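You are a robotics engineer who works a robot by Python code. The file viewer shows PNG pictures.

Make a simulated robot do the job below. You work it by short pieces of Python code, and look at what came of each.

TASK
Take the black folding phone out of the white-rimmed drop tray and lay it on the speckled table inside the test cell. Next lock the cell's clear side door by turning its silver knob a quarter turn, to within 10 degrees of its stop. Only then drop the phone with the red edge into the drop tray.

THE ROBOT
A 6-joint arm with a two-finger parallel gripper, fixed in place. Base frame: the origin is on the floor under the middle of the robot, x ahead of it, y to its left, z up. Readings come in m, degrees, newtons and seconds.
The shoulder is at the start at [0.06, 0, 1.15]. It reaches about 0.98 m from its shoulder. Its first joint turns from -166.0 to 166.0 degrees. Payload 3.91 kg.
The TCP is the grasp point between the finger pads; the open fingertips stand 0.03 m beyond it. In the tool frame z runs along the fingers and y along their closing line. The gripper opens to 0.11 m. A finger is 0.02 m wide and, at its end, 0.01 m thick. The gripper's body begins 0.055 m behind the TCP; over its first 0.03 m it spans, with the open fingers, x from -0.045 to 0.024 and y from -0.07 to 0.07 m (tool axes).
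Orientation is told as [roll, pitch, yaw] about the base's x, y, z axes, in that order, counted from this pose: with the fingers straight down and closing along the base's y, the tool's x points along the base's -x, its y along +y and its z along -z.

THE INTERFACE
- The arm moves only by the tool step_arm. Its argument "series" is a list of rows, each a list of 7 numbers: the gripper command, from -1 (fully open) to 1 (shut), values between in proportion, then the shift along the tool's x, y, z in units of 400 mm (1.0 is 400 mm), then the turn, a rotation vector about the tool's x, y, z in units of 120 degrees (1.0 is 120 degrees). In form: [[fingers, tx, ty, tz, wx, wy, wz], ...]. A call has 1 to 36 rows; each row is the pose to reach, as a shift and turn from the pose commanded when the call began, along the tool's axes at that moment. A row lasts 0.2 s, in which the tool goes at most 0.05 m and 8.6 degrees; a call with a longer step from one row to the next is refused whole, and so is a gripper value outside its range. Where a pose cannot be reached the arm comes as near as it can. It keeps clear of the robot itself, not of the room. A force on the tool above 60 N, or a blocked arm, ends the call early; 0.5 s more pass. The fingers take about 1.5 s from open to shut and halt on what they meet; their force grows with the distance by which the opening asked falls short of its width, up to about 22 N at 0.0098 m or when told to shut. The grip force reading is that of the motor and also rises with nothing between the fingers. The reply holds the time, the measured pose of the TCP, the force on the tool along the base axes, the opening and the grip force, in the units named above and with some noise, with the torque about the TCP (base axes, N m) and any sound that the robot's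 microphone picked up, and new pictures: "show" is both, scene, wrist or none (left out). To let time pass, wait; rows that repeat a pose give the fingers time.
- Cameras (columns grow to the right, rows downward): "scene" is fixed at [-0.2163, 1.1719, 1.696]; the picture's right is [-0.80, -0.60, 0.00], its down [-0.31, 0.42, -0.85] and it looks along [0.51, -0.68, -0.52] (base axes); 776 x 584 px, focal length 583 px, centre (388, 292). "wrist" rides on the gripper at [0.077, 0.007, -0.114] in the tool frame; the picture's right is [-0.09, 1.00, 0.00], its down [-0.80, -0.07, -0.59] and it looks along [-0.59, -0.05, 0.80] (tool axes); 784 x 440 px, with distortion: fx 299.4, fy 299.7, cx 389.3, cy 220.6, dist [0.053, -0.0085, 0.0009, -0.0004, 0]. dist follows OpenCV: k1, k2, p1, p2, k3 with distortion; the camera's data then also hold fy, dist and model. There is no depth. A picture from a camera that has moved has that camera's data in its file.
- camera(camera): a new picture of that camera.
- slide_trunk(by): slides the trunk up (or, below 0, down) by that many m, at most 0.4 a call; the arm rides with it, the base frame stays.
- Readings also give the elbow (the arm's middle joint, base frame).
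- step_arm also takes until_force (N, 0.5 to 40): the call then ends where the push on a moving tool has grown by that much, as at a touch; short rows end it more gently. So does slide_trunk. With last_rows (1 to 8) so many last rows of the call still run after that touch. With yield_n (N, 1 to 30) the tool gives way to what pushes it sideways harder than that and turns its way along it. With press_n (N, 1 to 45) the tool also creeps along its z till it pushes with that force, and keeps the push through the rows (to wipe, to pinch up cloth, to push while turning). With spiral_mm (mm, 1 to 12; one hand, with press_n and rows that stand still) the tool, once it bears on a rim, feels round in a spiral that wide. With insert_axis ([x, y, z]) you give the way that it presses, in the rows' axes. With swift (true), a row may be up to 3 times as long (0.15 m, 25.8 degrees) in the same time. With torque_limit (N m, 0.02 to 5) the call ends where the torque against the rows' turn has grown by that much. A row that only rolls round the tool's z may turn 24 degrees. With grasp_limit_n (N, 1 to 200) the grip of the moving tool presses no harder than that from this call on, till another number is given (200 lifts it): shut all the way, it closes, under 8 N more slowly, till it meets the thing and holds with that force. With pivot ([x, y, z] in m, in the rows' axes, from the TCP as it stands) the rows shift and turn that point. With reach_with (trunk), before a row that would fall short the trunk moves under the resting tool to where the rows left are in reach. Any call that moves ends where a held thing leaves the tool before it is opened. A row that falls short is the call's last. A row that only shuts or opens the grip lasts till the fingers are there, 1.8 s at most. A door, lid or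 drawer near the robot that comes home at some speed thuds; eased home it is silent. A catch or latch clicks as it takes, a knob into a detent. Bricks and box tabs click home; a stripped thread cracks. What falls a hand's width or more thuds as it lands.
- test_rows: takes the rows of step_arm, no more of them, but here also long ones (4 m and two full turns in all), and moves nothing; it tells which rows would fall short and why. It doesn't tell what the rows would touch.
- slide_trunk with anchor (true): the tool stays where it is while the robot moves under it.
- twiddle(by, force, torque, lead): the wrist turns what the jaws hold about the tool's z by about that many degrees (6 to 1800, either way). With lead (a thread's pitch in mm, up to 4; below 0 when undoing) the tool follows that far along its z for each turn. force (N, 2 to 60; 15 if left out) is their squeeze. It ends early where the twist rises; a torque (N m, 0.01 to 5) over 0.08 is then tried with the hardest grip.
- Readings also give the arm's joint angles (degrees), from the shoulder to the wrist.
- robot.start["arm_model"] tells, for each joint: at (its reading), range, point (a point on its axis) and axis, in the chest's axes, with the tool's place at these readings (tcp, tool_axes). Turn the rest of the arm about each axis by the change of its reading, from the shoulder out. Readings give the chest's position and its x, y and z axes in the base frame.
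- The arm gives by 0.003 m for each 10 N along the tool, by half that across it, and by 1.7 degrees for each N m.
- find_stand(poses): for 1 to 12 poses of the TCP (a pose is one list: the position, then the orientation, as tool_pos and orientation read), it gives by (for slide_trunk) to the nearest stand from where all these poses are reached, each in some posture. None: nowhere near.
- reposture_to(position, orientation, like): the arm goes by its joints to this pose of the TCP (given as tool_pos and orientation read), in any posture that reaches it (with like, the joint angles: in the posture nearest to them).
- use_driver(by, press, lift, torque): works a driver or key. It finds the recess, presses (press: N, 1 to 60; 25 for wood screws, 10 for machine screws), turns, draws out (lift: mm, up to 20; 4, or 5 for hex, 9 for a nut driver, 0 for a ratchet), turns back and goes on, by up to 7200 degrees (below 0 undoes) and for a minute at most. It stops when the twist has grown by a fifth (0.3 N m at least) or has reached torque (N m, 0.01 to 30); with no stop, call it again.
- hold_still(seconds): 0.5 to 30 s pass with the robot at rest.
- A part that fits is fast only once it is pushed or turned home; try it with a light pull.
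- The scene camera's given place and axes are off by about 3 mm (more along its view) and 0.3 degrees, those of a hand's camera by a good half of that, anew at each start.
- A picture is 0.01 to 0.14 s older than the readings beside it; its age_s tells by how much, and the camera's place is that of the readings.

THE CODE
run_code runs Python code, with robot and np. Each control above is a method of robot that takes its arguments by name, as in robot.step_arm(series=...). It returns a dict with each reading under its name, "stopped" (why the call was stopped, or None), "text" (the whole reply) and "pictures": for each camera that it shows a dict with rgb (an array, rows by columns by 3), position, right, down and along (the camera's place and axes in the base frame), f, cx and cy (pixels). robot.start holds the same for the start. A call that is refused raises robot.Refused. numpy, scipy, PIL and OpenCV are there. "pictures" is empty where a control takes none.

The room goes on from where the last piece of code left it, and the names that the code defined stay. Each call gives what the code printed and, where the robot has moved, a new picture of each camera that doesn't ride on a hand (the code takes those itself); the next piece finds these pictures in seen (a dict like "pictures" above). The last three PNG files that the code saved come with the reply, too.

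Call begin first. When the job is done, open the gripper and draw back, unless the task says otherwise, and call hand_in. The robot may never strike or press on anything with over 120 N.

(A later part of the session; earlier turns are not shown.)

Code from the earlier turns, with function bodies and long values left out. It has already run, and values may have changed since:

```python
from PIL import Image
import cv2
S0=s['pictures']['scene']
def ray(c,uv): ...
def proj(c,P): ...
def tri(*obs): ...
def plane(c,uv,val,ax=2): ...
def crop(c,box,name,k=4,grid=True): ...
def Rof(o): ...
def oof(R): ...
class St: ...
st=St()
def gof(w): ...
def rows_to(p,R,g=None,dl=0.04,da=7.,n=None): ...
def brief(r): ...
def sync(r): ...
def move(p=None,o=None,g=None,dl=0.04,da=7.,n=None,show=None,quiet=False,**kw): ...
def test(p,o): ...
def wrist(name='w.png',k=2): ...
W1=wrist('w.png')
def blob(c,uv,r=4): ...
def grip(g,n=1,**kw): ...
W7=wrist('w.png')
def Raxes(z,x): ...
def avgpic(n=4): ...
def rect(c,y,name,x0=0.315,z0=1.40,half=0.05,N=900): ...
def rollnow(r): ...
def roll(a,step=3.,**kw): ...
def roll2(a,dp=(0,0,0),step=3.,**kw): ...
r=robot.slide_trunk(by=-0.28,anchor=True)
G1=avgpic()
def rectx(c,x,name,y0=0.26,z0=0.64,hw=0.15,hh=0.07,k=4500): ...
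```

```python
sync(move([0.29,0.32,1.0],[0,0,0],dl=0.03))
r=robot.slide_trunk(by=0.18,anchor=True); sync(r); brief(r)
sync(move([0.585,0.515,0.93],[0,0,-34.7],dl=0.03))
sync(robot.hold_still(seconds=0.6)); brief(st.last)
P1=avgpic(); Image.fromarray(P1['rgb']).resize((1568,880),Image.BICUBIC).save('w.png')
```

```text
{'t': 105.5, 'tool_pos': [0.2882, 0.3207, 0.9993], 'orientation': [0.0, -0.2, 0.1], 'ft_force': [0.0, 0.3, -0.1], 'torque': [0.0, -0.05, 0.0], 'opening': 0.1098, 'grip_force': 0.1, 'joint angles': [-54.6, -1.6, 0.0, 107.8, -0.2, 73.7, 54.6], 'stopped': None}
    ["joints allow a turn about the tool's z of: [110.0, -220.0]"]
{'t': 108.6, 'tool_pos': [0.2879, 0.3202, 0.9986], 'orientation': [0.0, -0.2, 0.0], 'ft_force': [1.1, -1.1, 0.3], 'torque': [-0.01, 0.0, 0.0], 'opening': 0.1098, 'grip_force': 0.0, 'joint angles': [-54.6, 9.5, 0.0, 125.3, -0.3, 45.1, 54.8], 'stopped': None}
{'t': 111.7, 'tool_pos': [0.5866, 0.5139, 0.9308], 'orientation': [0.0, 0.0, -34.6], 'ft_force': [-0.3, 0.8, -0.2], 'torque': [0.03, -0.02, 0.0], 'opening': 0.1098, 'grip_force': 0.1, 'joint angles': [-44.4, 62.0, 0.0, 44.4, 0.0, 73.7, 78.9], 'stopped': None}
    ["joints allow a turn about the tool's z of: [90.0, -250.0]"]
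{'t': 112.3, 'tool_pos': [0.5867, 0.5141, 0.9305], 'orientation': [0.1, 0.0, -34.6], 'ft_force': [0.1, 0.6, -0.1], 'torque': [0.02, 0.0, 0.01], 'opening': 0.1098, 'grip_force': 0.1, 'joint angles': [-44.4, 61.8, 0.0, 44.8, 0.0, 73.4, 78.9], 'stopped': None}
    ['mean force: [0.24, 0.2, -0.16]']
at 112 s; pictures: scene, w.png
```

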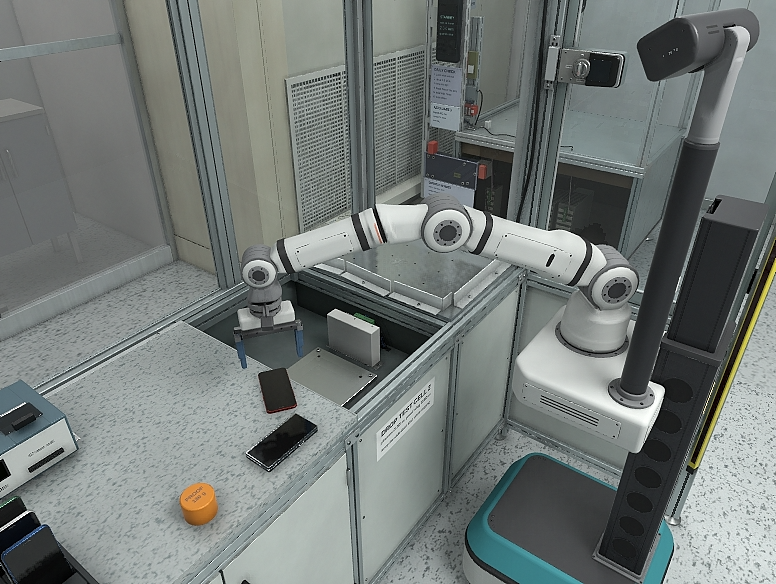

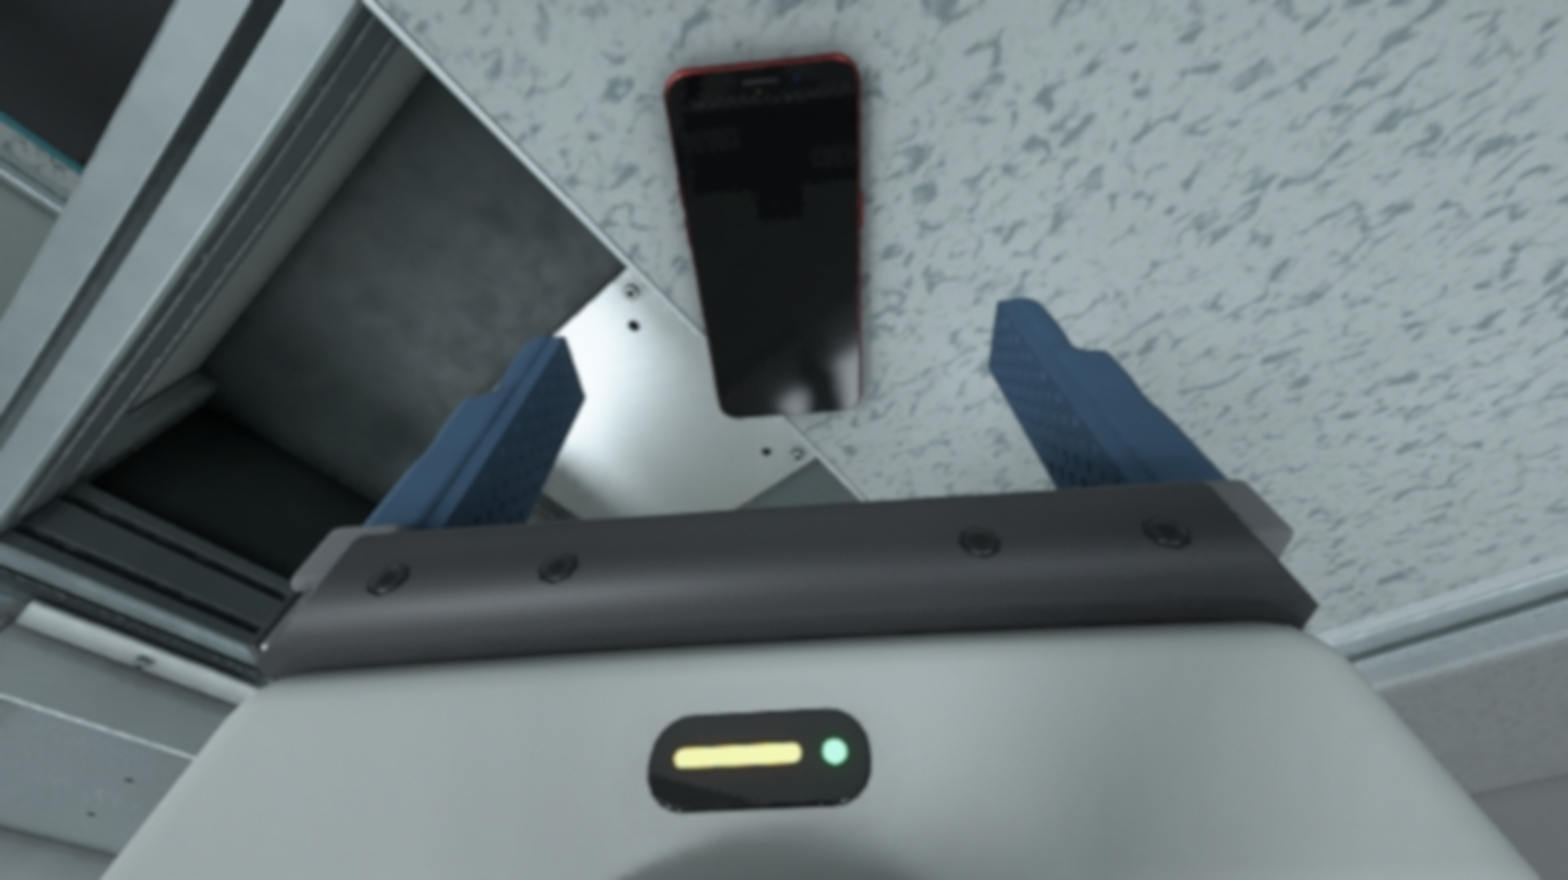

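```python
C=np.array([plane(P1,uv,0.810) for uv in [(331.5,35.5),(429.5,26.5),(430.5,203.5),(361,209.5)]]);print(C,C.mean(0))
e=(C[3]-C[0]+C[2]-C[1])/2;yaw=np.degrees(np.arctan2(e[1],e[0]));print(np.linalg.norm(e),yaw,np.linalg.norm(C[1]-C[0]),np.linalg.norm(C[2]-C[3]))
cr=C.mean(0)
sync(move([cr[0],cr[1],0.853],[0,0,yaw],dl=0.015))
sync(robot.hold_still(seconds=0.6)); brief(st.last)
P2=avgpic(); Image.fromarray(P2['rgb']).resize((1568,880),Image.BICUBIC).save('w.png')
```

```text
[[0.519  0.5211 0.81  ]
 [0.5564 0.5742 0.81  ]
 [0.6708 0.4957 0.81  ]
 [0.634  0.4407 0.81  ]] [0.595  0.5079 0.81  ]
0.13948593425722125 -34.70022437193226 0.06489759677255222 0.0661422798785788
{'t': 114.0, 'tool_pos': [0.5943, 0.5094, 0.8542], 'orientation': [0.1, 0.0, -34.6], 'ft_force': [0.5, 0.7, -0.5], 'torque': [0.01, 0.01, 0.01], 'opening': 0.1098, 'grip_force': 0.2, 'joint angles': [-43.7, 66.9, 0.0, 46.5, 0.0, 66.5, 78.2], 'stopped': None}
    ["joints allow a turn about the tool's z of: [90.0, -250.0]"]
{'t': 114.6, 'tool_pos': [0.5942, 0.5095, 0.8543], 'orientation': [0.1, 0.0, -34.6], 'ft_force': [0.1, -0.2, 0.0], 'torque': [0.02, -0.02, 0.0], 'opening': 0.1098, 'grip_force': 0.0, 'joint angles': [-43.7, 66.8, 0.0, 46.6, 0.0, 66.5, 78.2], 'stopped': None}
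    ['mean force: [-0.05, -0.07, 0.0]']
at 115 s; pictures: scene, w.png
```

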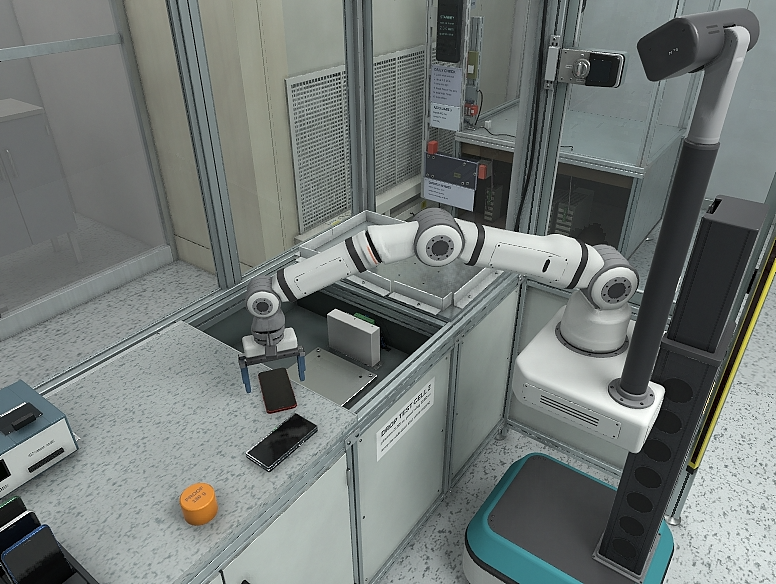

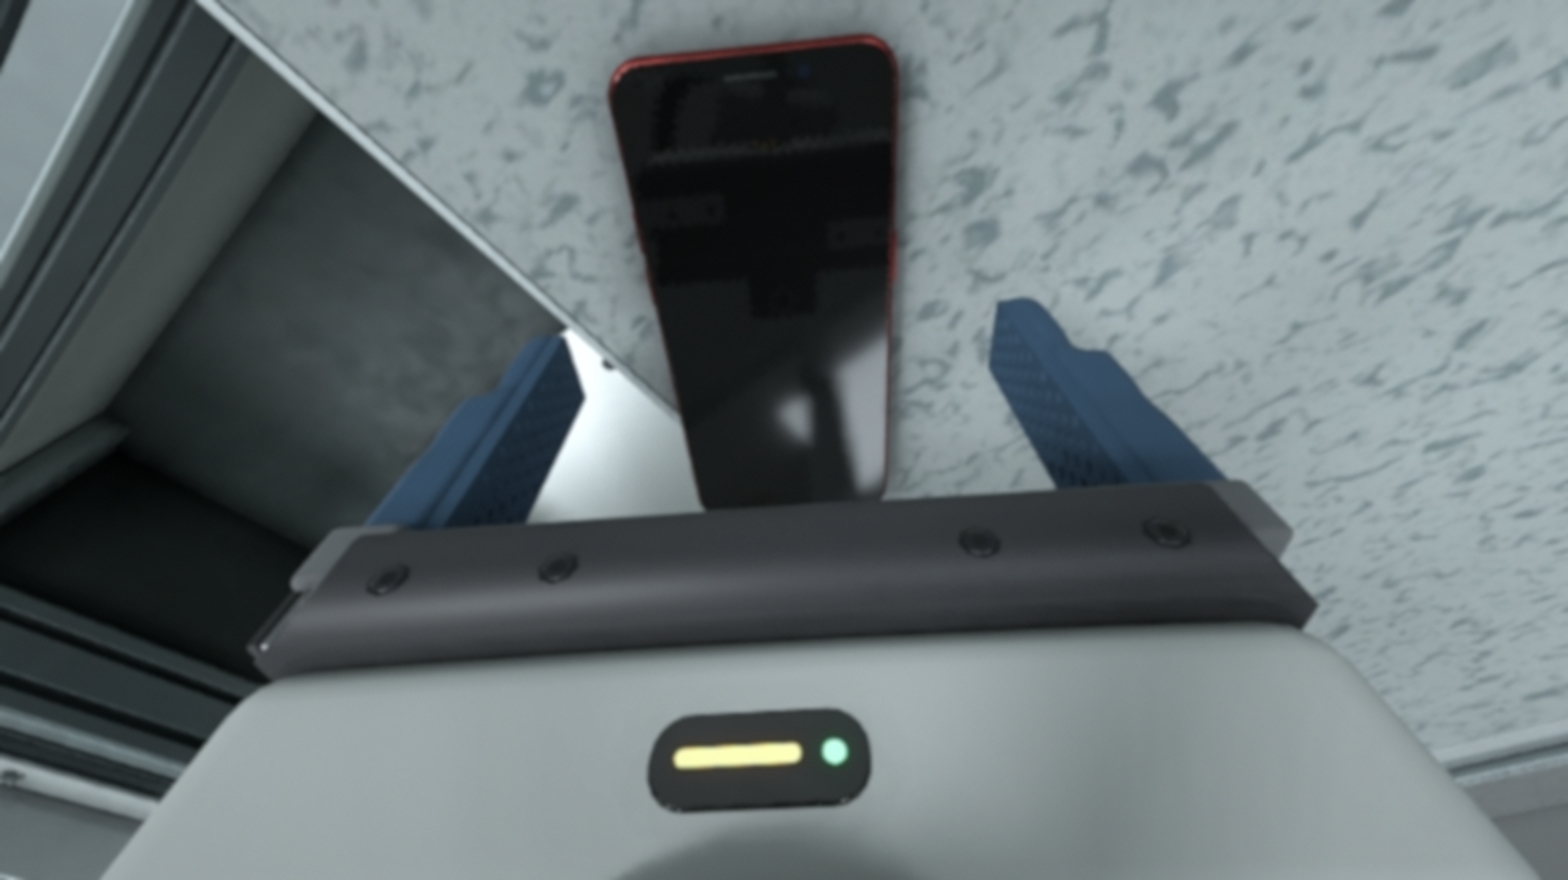

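```python
grip(gof(0.085))
r=move([0.5945,0.508,0.828],[0,0,yaw],dl=0.002,until_force=2.5)
r=robot.hold_still(seconds=0.5); brief(r); sync(r)
P3=wrist('w.png')
```

```text
{'t': 115.3, 'tool_pos': [0.5945, 0.5106, 0.8544], 'orientation': [0.1, 0.0, -34.6], 'ft_force': [-0.7, -0.4, -0.9], 'torque': [-0.02, 0.02, 0.01], 'opening': 0.0848, 'grip_force': 0.0, 'joint angles': [-43.7, 66.7, 0.0, 46.9, 0.0, 66.3, 78.2], 'stopped': None}
    ['mean force: [0.25, 0.02, -0.12]', "joints allow a turn about the tool's z of: [90.0, -250.0]"]
{'t': 118.6, 'tool_pos': [0.5945, 0.5082, 0.8303], 'orientation': [0.0, -0.1, -34.6], 'ft_force': [-0.4, 0.3, 1.1], 'torque': [-0.05, 0.01, -0.01], 'opening': 0.0848, 'grip_force': 0.1, 'joint angles': [-43.6, 68.6, 0.0, 46.7, -0.1, 64.7, 78.1], 'stopped': "stopped in row 14: the force on the tool changed by as much as was asked; the commanded pose now lies on the row's line, as far along as the tool got"}
    ["joints allow a turn about the tool's z of: [90.0, -250.0]", "stopped in row 14: the force on the tool changed by as much as was asked; the commanded pose now lies on the row's line, as far along as the tool got"]
{'t': 119.1, 'tool_pos': [0.5946, 0.5082, 0.8304], 'orientation': [0.0, 0.0, -34.6], 'ft_force': [-0.4, -0.1, 0.5], 'torque': [-0.06, 0.01, -0.01], 'opening': 0.0849, 'grip_force': 0.5, 'joint angles': [-43.6, 68.5, 0.0, 46.7, -0.1, 64.7, 78.1], 'stopped': None}
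    ['mean force: [-0.51, -0.36, 1.04]']
at 119 s; pictures: scene, w.png
```

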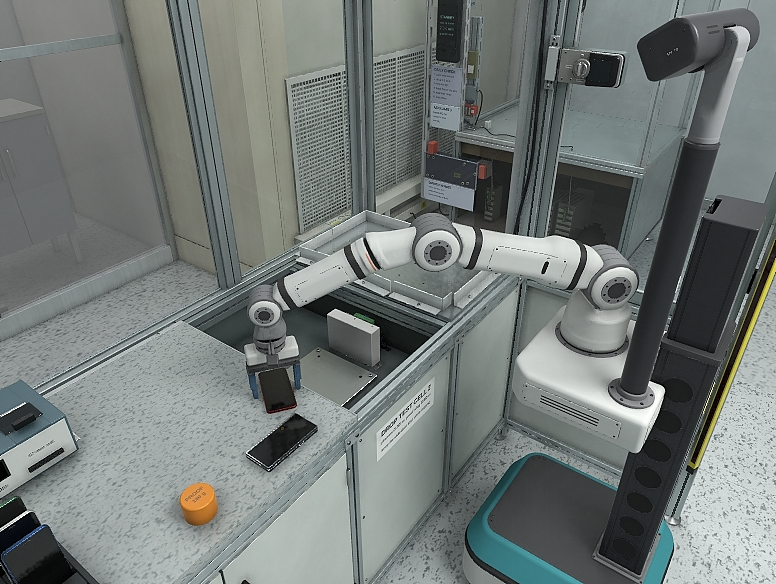

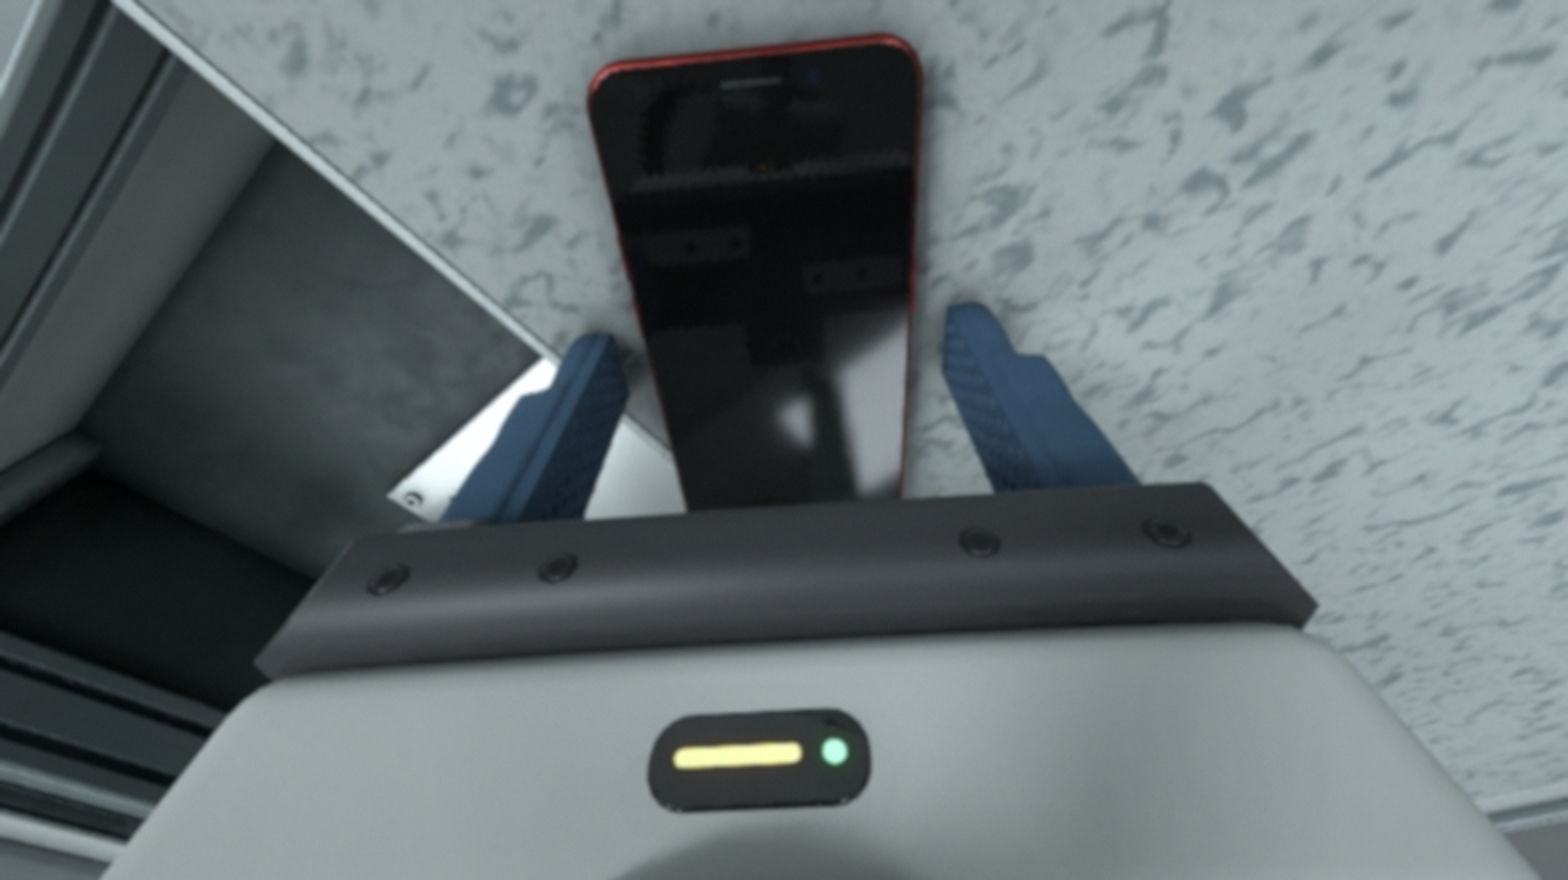

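```python
sync(move(st.p+[0,0,0.0008],n=2))
grip(gof(0.073)); r=grip(1.0,2); sync(r); zg=st.p[2]
sync(move(st.p+[-0.002,0.002,0.02],dl=0.004))
r=robot.hold_still(seconds=1.0); brief(r); sync(r)
P4=wrist('w.png')
```

```text
{'t': 119.7, 'tool_pos': [0.5923, 0.5071, 0.8309], 'orientation': [0.1, 0.0, -34.6], 'ft_force': [0.4, -0.3, -0.6], 'torque': [0.0, 0.02, -0.01], 'opening': 0.0848, 'grip_force': 0.0, 'joint angles': [-43.6, 68.2, 0.0, 47.3, 0.0, 64.4, 78.1], 'stopped': None}
    ["joints allow a turn about the tool's z of: [90.0, -250.0]"]
{'t': 120.4, 'tool_pos': [0.5944, 0.5078, 0.8322], 'orientation': [0.0, 0.0, -34.9], 'ft_force': [0.2, 0.5, 0.2], 'torque': [-0.02, 0.01, -0.03], 'opening': 0.0727, 'grip_force': 0.2, 'joint angles': [-43.6, 68.2, 0.0, 47.3, 0.0, 64.5, 78.5], 'stopped': None}
    ['mean force: [0.05, 0.14, 0.07]', "joints allow a turn about the tool's z of: [90.0, -250.0]"]
{'t': 121.6, 'tool_pos': [0.5946, 0.508, 0.8319], 'orientation': [0.2, 0.0, -34.9], 'ft_force': [0.0, -0.2, 1.4], 'torque': [-0.01, 0.02, 0.02], 'opening': 0.0678, 'grip_force': 22.2, 'joint angles': [-43.6, 68.3, 0.0, 47.1, 0.0, 64.5, 78.5], 'stopped': None}
    ['mean force: [-0.11, -0.16, 0.44]', "joints allow a turn about the tool's z of: [90.0, -250.0]", 'heard: click']
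{'t': 123.2, 'tool_pos': [0.5915, 0.5102, 0.8526], 'orientation': [0.2, 0.0, -34.9], 'ft_force': [-0.3, 0.4, -2.1], 'torque': [0.02, -0.02, 0.01], 'opening': 0.0678, 'grip_force': 22.4, 'joint angles': [-43.8, 66.7, 0.0, 47.0, 0.0, 66.1, 78.8], 'stopped': None}
    ["joints allow a turn about the tool's z of: [90.0, -250.0]"]
{'t': 124.2, 'tool_pos': [0.5916, 0.5101, 0.8524], 'orientation': [0.1, 0.0, -34.9], 'ft_force': [-0.2, 0.8, -1.2], 'torque': [-0.03, -0.01, 0.0], 'opening': 0.0678, 'grip_force': 22.2, 'joint angles': [-43.8, 66.8, 0.0, 47.0, 0.0, 66.2, 78.8], 'stopped': None}
    ['mean force: [-0.17, -0.19, -1.88]']
at 124 s; pictures: scene, w.png
```

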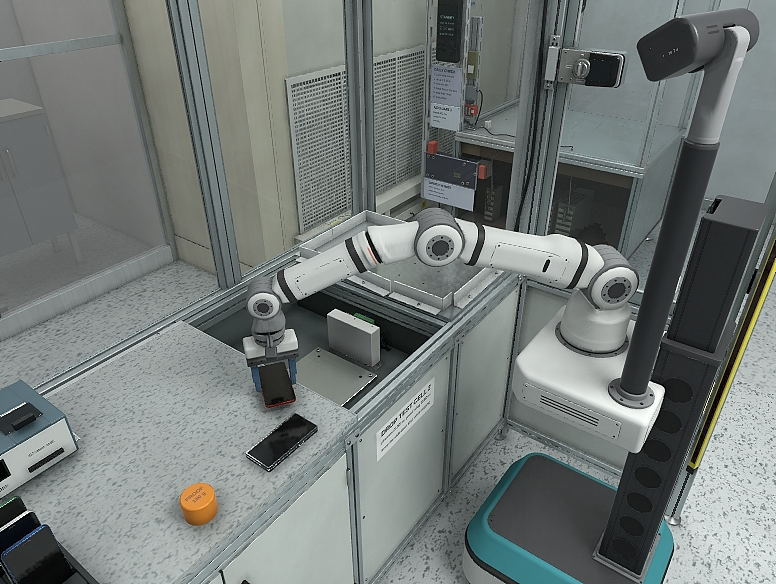

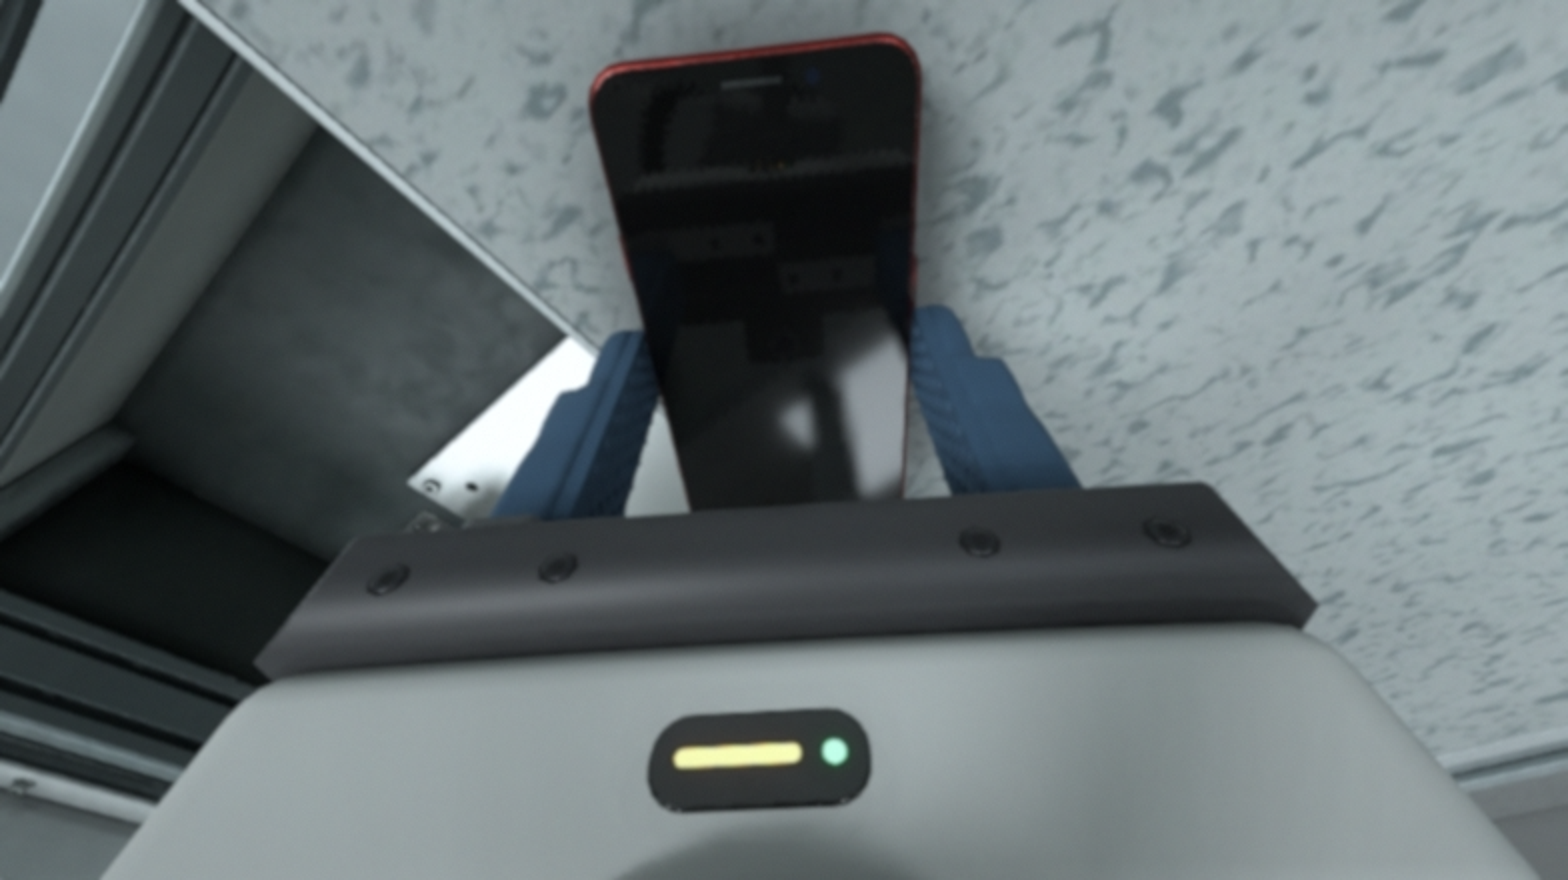

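```python
def rectz(c,z,cen,yaw,hw=0.05,hl=0.08,k=6000,gain=1.6):
    ex=np.array([np.cos(np.radians(yaw)),np.sin(np.radians(yaw)),0]);ey=np.array([-ex[1],ex[0],0])
    a=(np.arange(int(2*hw*k))/k-hw);b=(np.arange(int(2*hl*k))/k-hl)
    A,B=np.meshgrid(a,b);P=np.array([cen[0],cen[1],z])+A[...,None]*ey+B[...,None]*ex-c['position']
    xn=(P@c['right'])/(P@c['along']);yn=(P@c['down'])/(P@c['along']);r2=xn**2+yn**2;k1,k2,p1,p2,_=c['dist'];f=1+k1*r2+k2*r2**2
    im=cv2.remap(c['rgb'],(c['cx']+c['f']*xn*f).astype(np.float32),(c['cy']+c['fy']*yn*f).astype(np.float32),cv2.INTER_CUBIC)
    im=(255*(im/255.)**(1/gain)).astype(np.uint8)
    for j in range(-7,8):
        q=int((hl+j*0.01)*k);cv2.line(im,(0,q),(12,q),(255,255,0));cv2.putText(im,str(j*10),(14,q+5),0,0.45,(255,255,0))
    return im
Image.fromarray(np.hstack([rectz(P2,0.806,(0.5946,0.508),yaw),rectz(P3,0.806,(0.5946,0.508),yaw),rectz(P4,0.806+0.0205,(0.5916,0.5101),yaw)])).save('a.png')
crop(P3,(420,100,510,200),'b.png',9);crop(P4,(420,100,510,200),'c.png',9)
Image.fromarray(np.hstack([np.array(Image.open('b.png')),np.array(Image.open('c.png'))])).save('b.png')
crop(W7,(460,100,640,250),'c.png',7)
```

```text
at 124 s; pictures: a.png, b.png, c.png
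```

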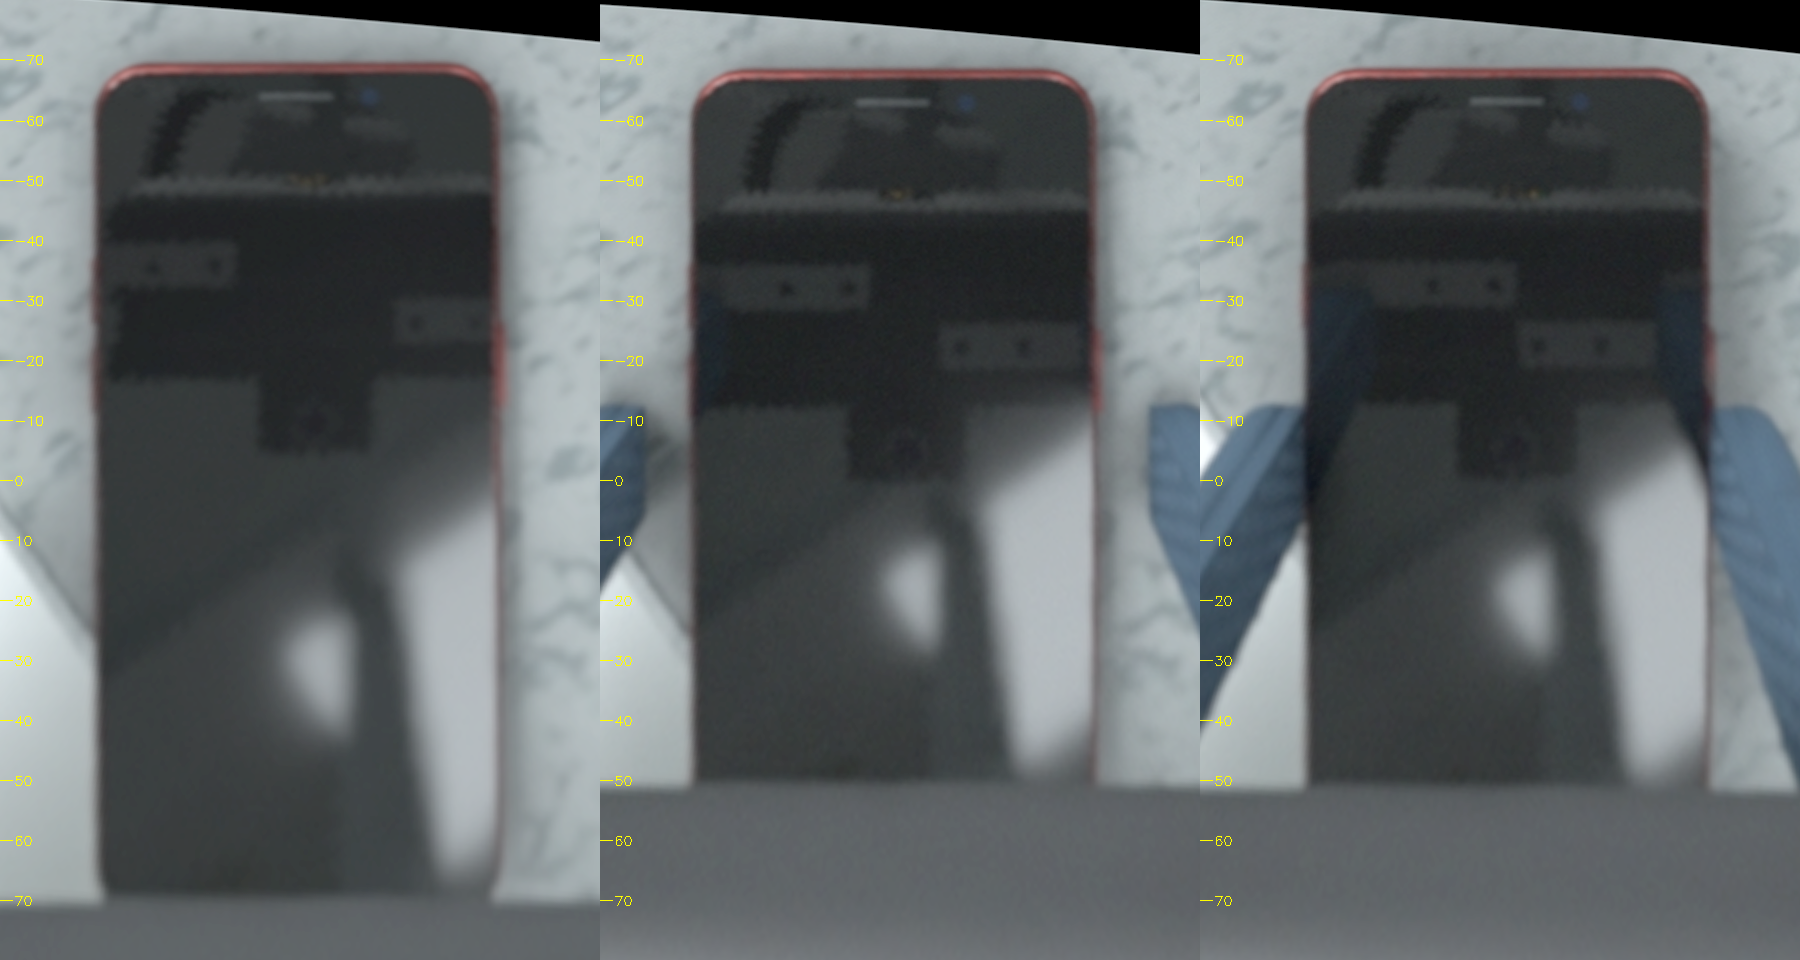

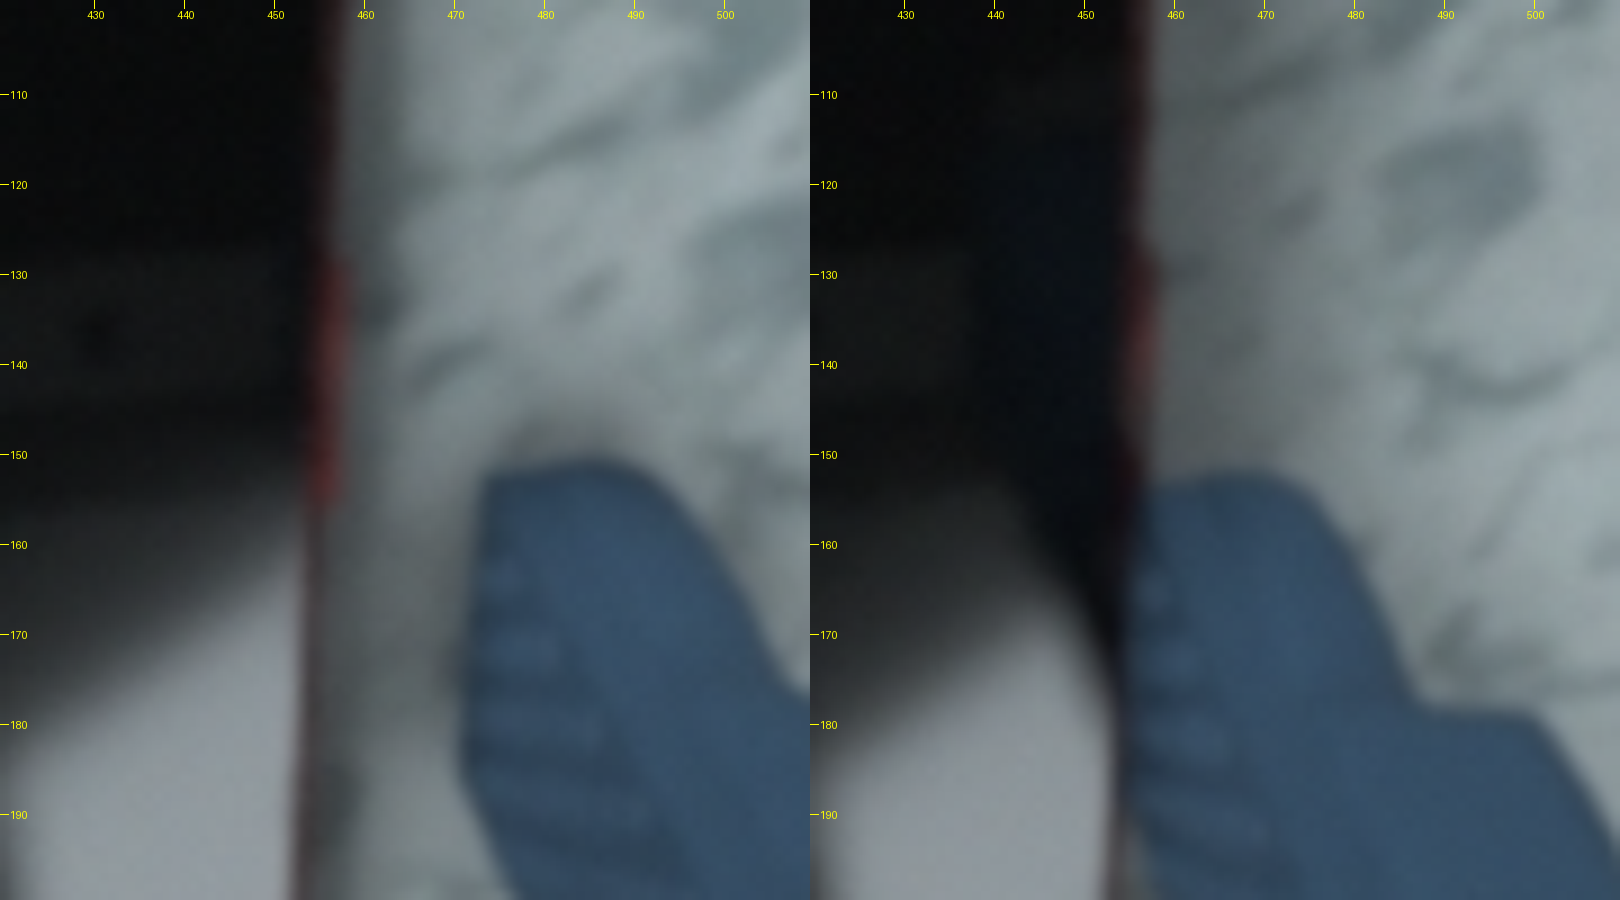

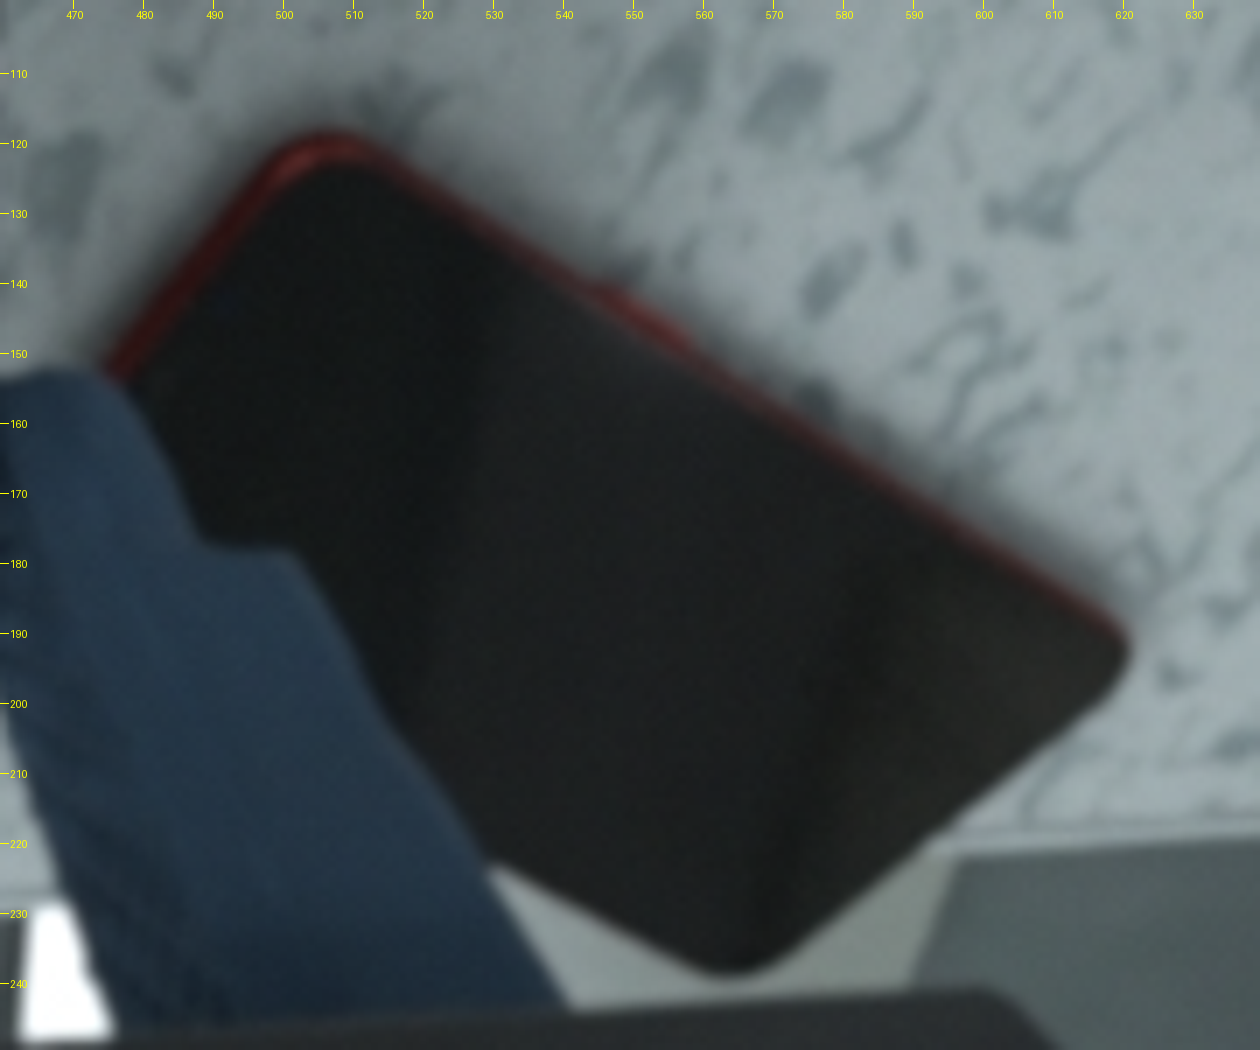

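```python
for uv in [(750,22),(648,220),(388,237),(376,67),(520,135)]: print(plane(W1,uv,0.835),plane(W1,uv,0.791))
sync(move([0.56,0.49,0.95],[0,0,-34.7],dl=0.015))
r=robot.slide_trunk(by=0.10); sync(r); brief(r)
sync(move([0.62,0.15,1.10],[0,0,-10],dl=0.02))
print(test([0.73,-0.19,1.122],[0,0,0]))
sync(move([0.73,-0.19,1.122],[0,0,0],dl=0.02))
r=robot.hold_still(seconds=1.0); brief(r); sync(r)
P5=wrist('w.png')
print(proj(P5,[0.73,-0.19,0.791]))
```

```text
[ 1.0104 -0.0083  0.835 ] [ 1.0522 -0.0153  0.791 ]
[ 1.0179 -0.3572  0.835 ] [ 1.0603 -0.3932  0.791 ]
[ 0.4638 -0.3577  0.835 ] [ 0.4603 -0.3937  0.791 ]
[ 0.4765 -0.0096  0.835 ] [ 0.4741 -0.0167  0.791 ]
[ 0.7216 -0.1421  0.835 ] [ 0.7395 -0.1602  0.791 ]
{'t': 126.0, 'tool_pos': [0.5623, 0.4897, 0.9499], 'orientation': [-0.3, 0.1, -34.4], 'ft_force': [-0.1, 0.4, -1.8], 'torque': [-0.02, -0.02, 0.03], 'opening': 0.0678, 'grip_force': 21.8, 'joint angles': [-44.3, 53.6, 0.0, 58.0, 0.0, 68.8, 78.7], 'stopped': None}
    ["joints allow a turn about the tool's z of: [90.0, -250.0]"]
{'t': 127.7, 'tool_pos': [0.5623, 0.4894, 1.0484], 'orientation': [-0.4, 0.0, -34.6], 'ft_force': [0.3, 0.7, -2.6], 'torque': [0.0, 0.0, -0.02], 'opening': 0.0678, 'grip_force': 21.9, 'joint angles': [-44.3, 53.6, 0.0, 57.8, 0.0, 69.0, 78.7], 'stopped': None}
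{'t': 131.7, 'tool_pos': [0.6199, 0.149, 1.1003], 'orientation': [0.0, -0.1, -9.8], 'ft_force': [-0.9, -0.3, -1.2], 'torque': [-0.04, 0.03, 0.0], 'opening': 0.0678, 'grip_force': 22.2, 'joint angles': [-14.8, 32.0, 0.0, 89.6, 0.0, 58.3, 24.6], 'stopped': None}
    ["joints allow a turn about the tool's z of: [140.0, -190.0]"]
every row is in reach
{'t': 135.7, 'tool_pos': [0.729, -0.1885, 1.1185], 'orientation': [0.2, 0.1, -0.4], 'ft_force': [-0.2, 0.0, -3.0], 'torque': [0.01, -0.02, -0.01], 'opening': 0.0678, 'grip_force': 21.9, 'joint angles': [15.8, 49.2, 0.0, 55.2, 0.1, 75.8, -15.4], 'stopped': None}
    ["joints allow a turn about the tool's z of: [180.0, -150.0]"]
{'t': 136.7, 'tool_pos': [0.7291, -0.1889, 1.1187], 'orientation': [0.2, 0.1, -0.4], 'ft_force': [-0.3, 0.2, -1.9], 'torque': [-0.01, -0.04, -0.01], 'opening': 0.0678, 'grip_force': 21.5, 'joint angles': [15.7, 49.0, 0.0, 55.4, 0.1, 75.7, -15.4], 'stopped': None}
    ['mean force: [0.1, -0.04, -1.61]']
[387.5548  70.2099]
at 137 s; pictures: scene, w.png
```

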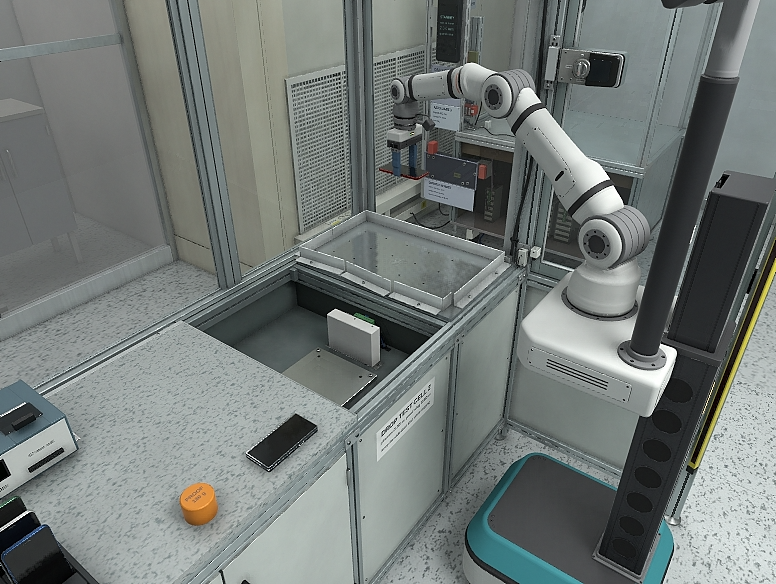

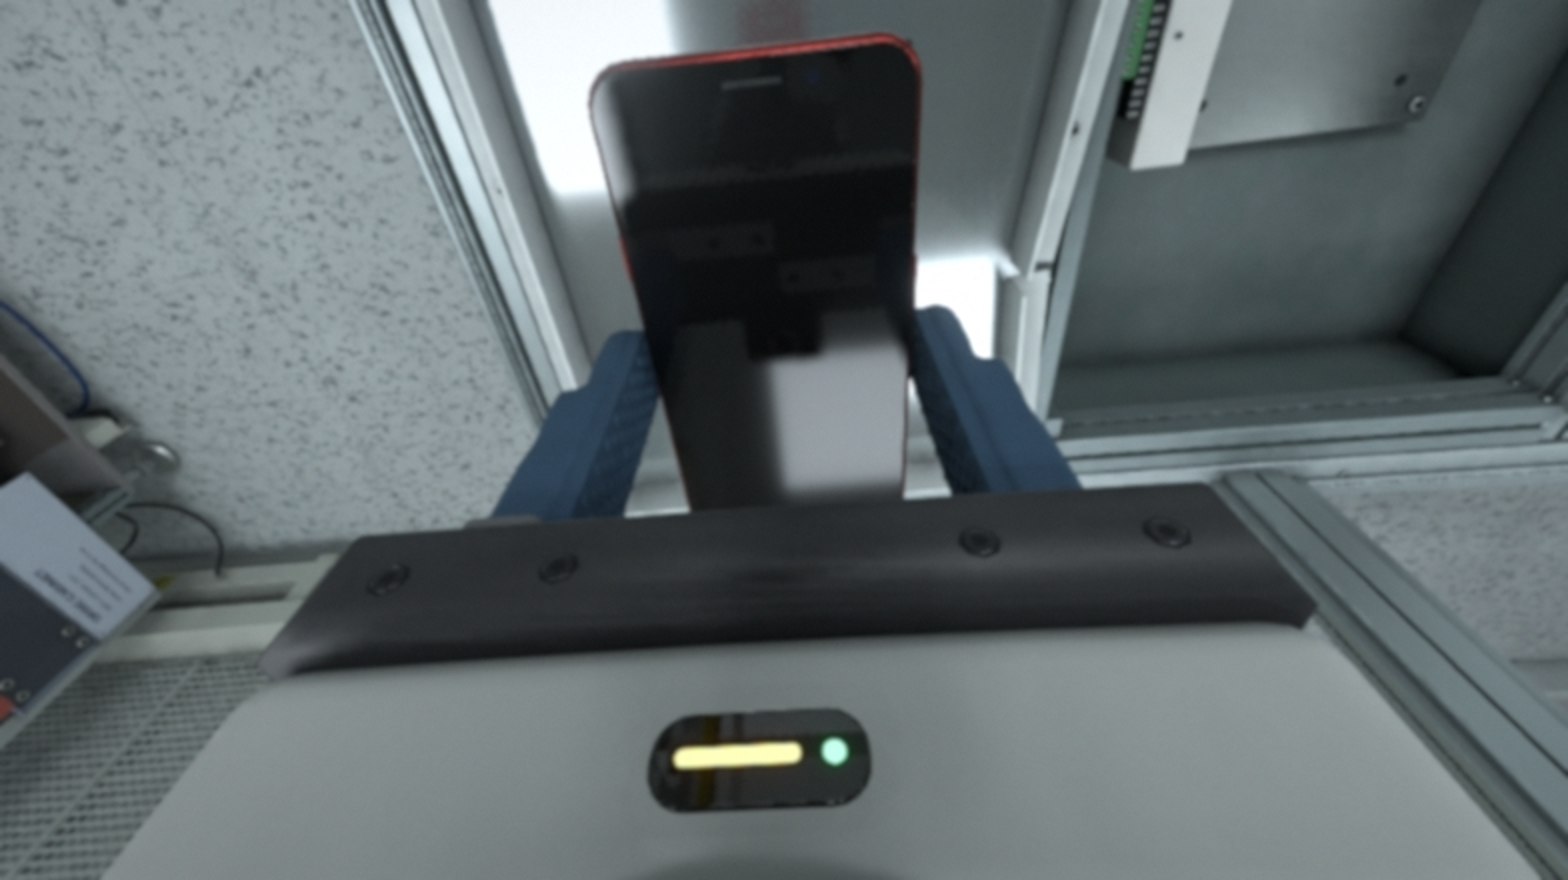

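```python
sync(move([0.735,-0.19,1.1235],[0,0,0],n=3))
r=robot.hold_still(seconds=1.0); brief(r); sync(r)
print('underside above tray floor',st.p[2]-(zg-0.801)-0.791)
grip(-1.,2)
r=robot.hold_still(seconds=2.0); brief(r); sync(r)
P6=wrist('w.png')
```

```text
{'t': 137.7, 'tool_pos': [0.7357, -0.1903, 1.124], 'orientation': [0.1, 0.2, 0.1], 'ft_force': [-0.3, -0.4, -2.1], 'torque': [0.02, -0.05, 0.01], 'opening': 0.0678, 'grip_force': 22.1, 'joint angles': [15.7, 50.4, 0.0, 52.1, 0.1, 77.7, -15.8], 'stopped': None}
    ["joints allow a turn about the tool's z of: [180.0, -150.0]"]
{'t': 138.7, 'tool_pos': [0.7358, -0.1903, 1.1242], 'orientation': [0.1, 0.2, 0.1], 'ft_force': [-0.8, 0.1, -1.7], 'torque': [0.02, -0.02, -0.06], 'opening': 0.0678, 'grip_force': 21.8, 'joint angles': [15.7, 50.4, 0.0, 52.1, 0.1, 77.7, -15.8], 'stopped': None}
    ['mean force: [0.05, 0.05, -1.29]']
underside above tray floor 0.3023000000000001
{'t': 140.0, 'tool_pos': [0.7354, -0.1901, 1.1242], 'orientation': [0.1, 0.2, 0.1], 'ft_force': [-0.4, -0.7, 0.3], 'torque': [-0.02, -0.02, -0.02], 'opening': 0.11, 'grip_force': 0.1, 'joint angles': [15.7, 50.3, 0.0, 52.2, 0.1, 77.6, -15.8], 'stopped': None}
    ['mean force: [0.23, 0.01, -0.69]', "joints allow a turn about the tool's z of: [180.0, -150.0]", 'heard: thud']
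{'t': 142.0, 'tool_pos': [0.7354, -0.1901, 1.1241], 'orientation': [0.1, 0.2, 0.1], 'ft_force': [-1.1, -0.3, -0.8], 'torque': [0.02, 0.02, 0.02], 'opening': 0.11, 'grip_force': 0.0, 'joint angles': [15.7, 50.3, 0.0, 52.2, 0.1, 77.6, -15.8], 'stopped': None}
    ['mean force: [0.1, 0.07, 0.03]']
at 142 s; pictures: scene, w.png
```

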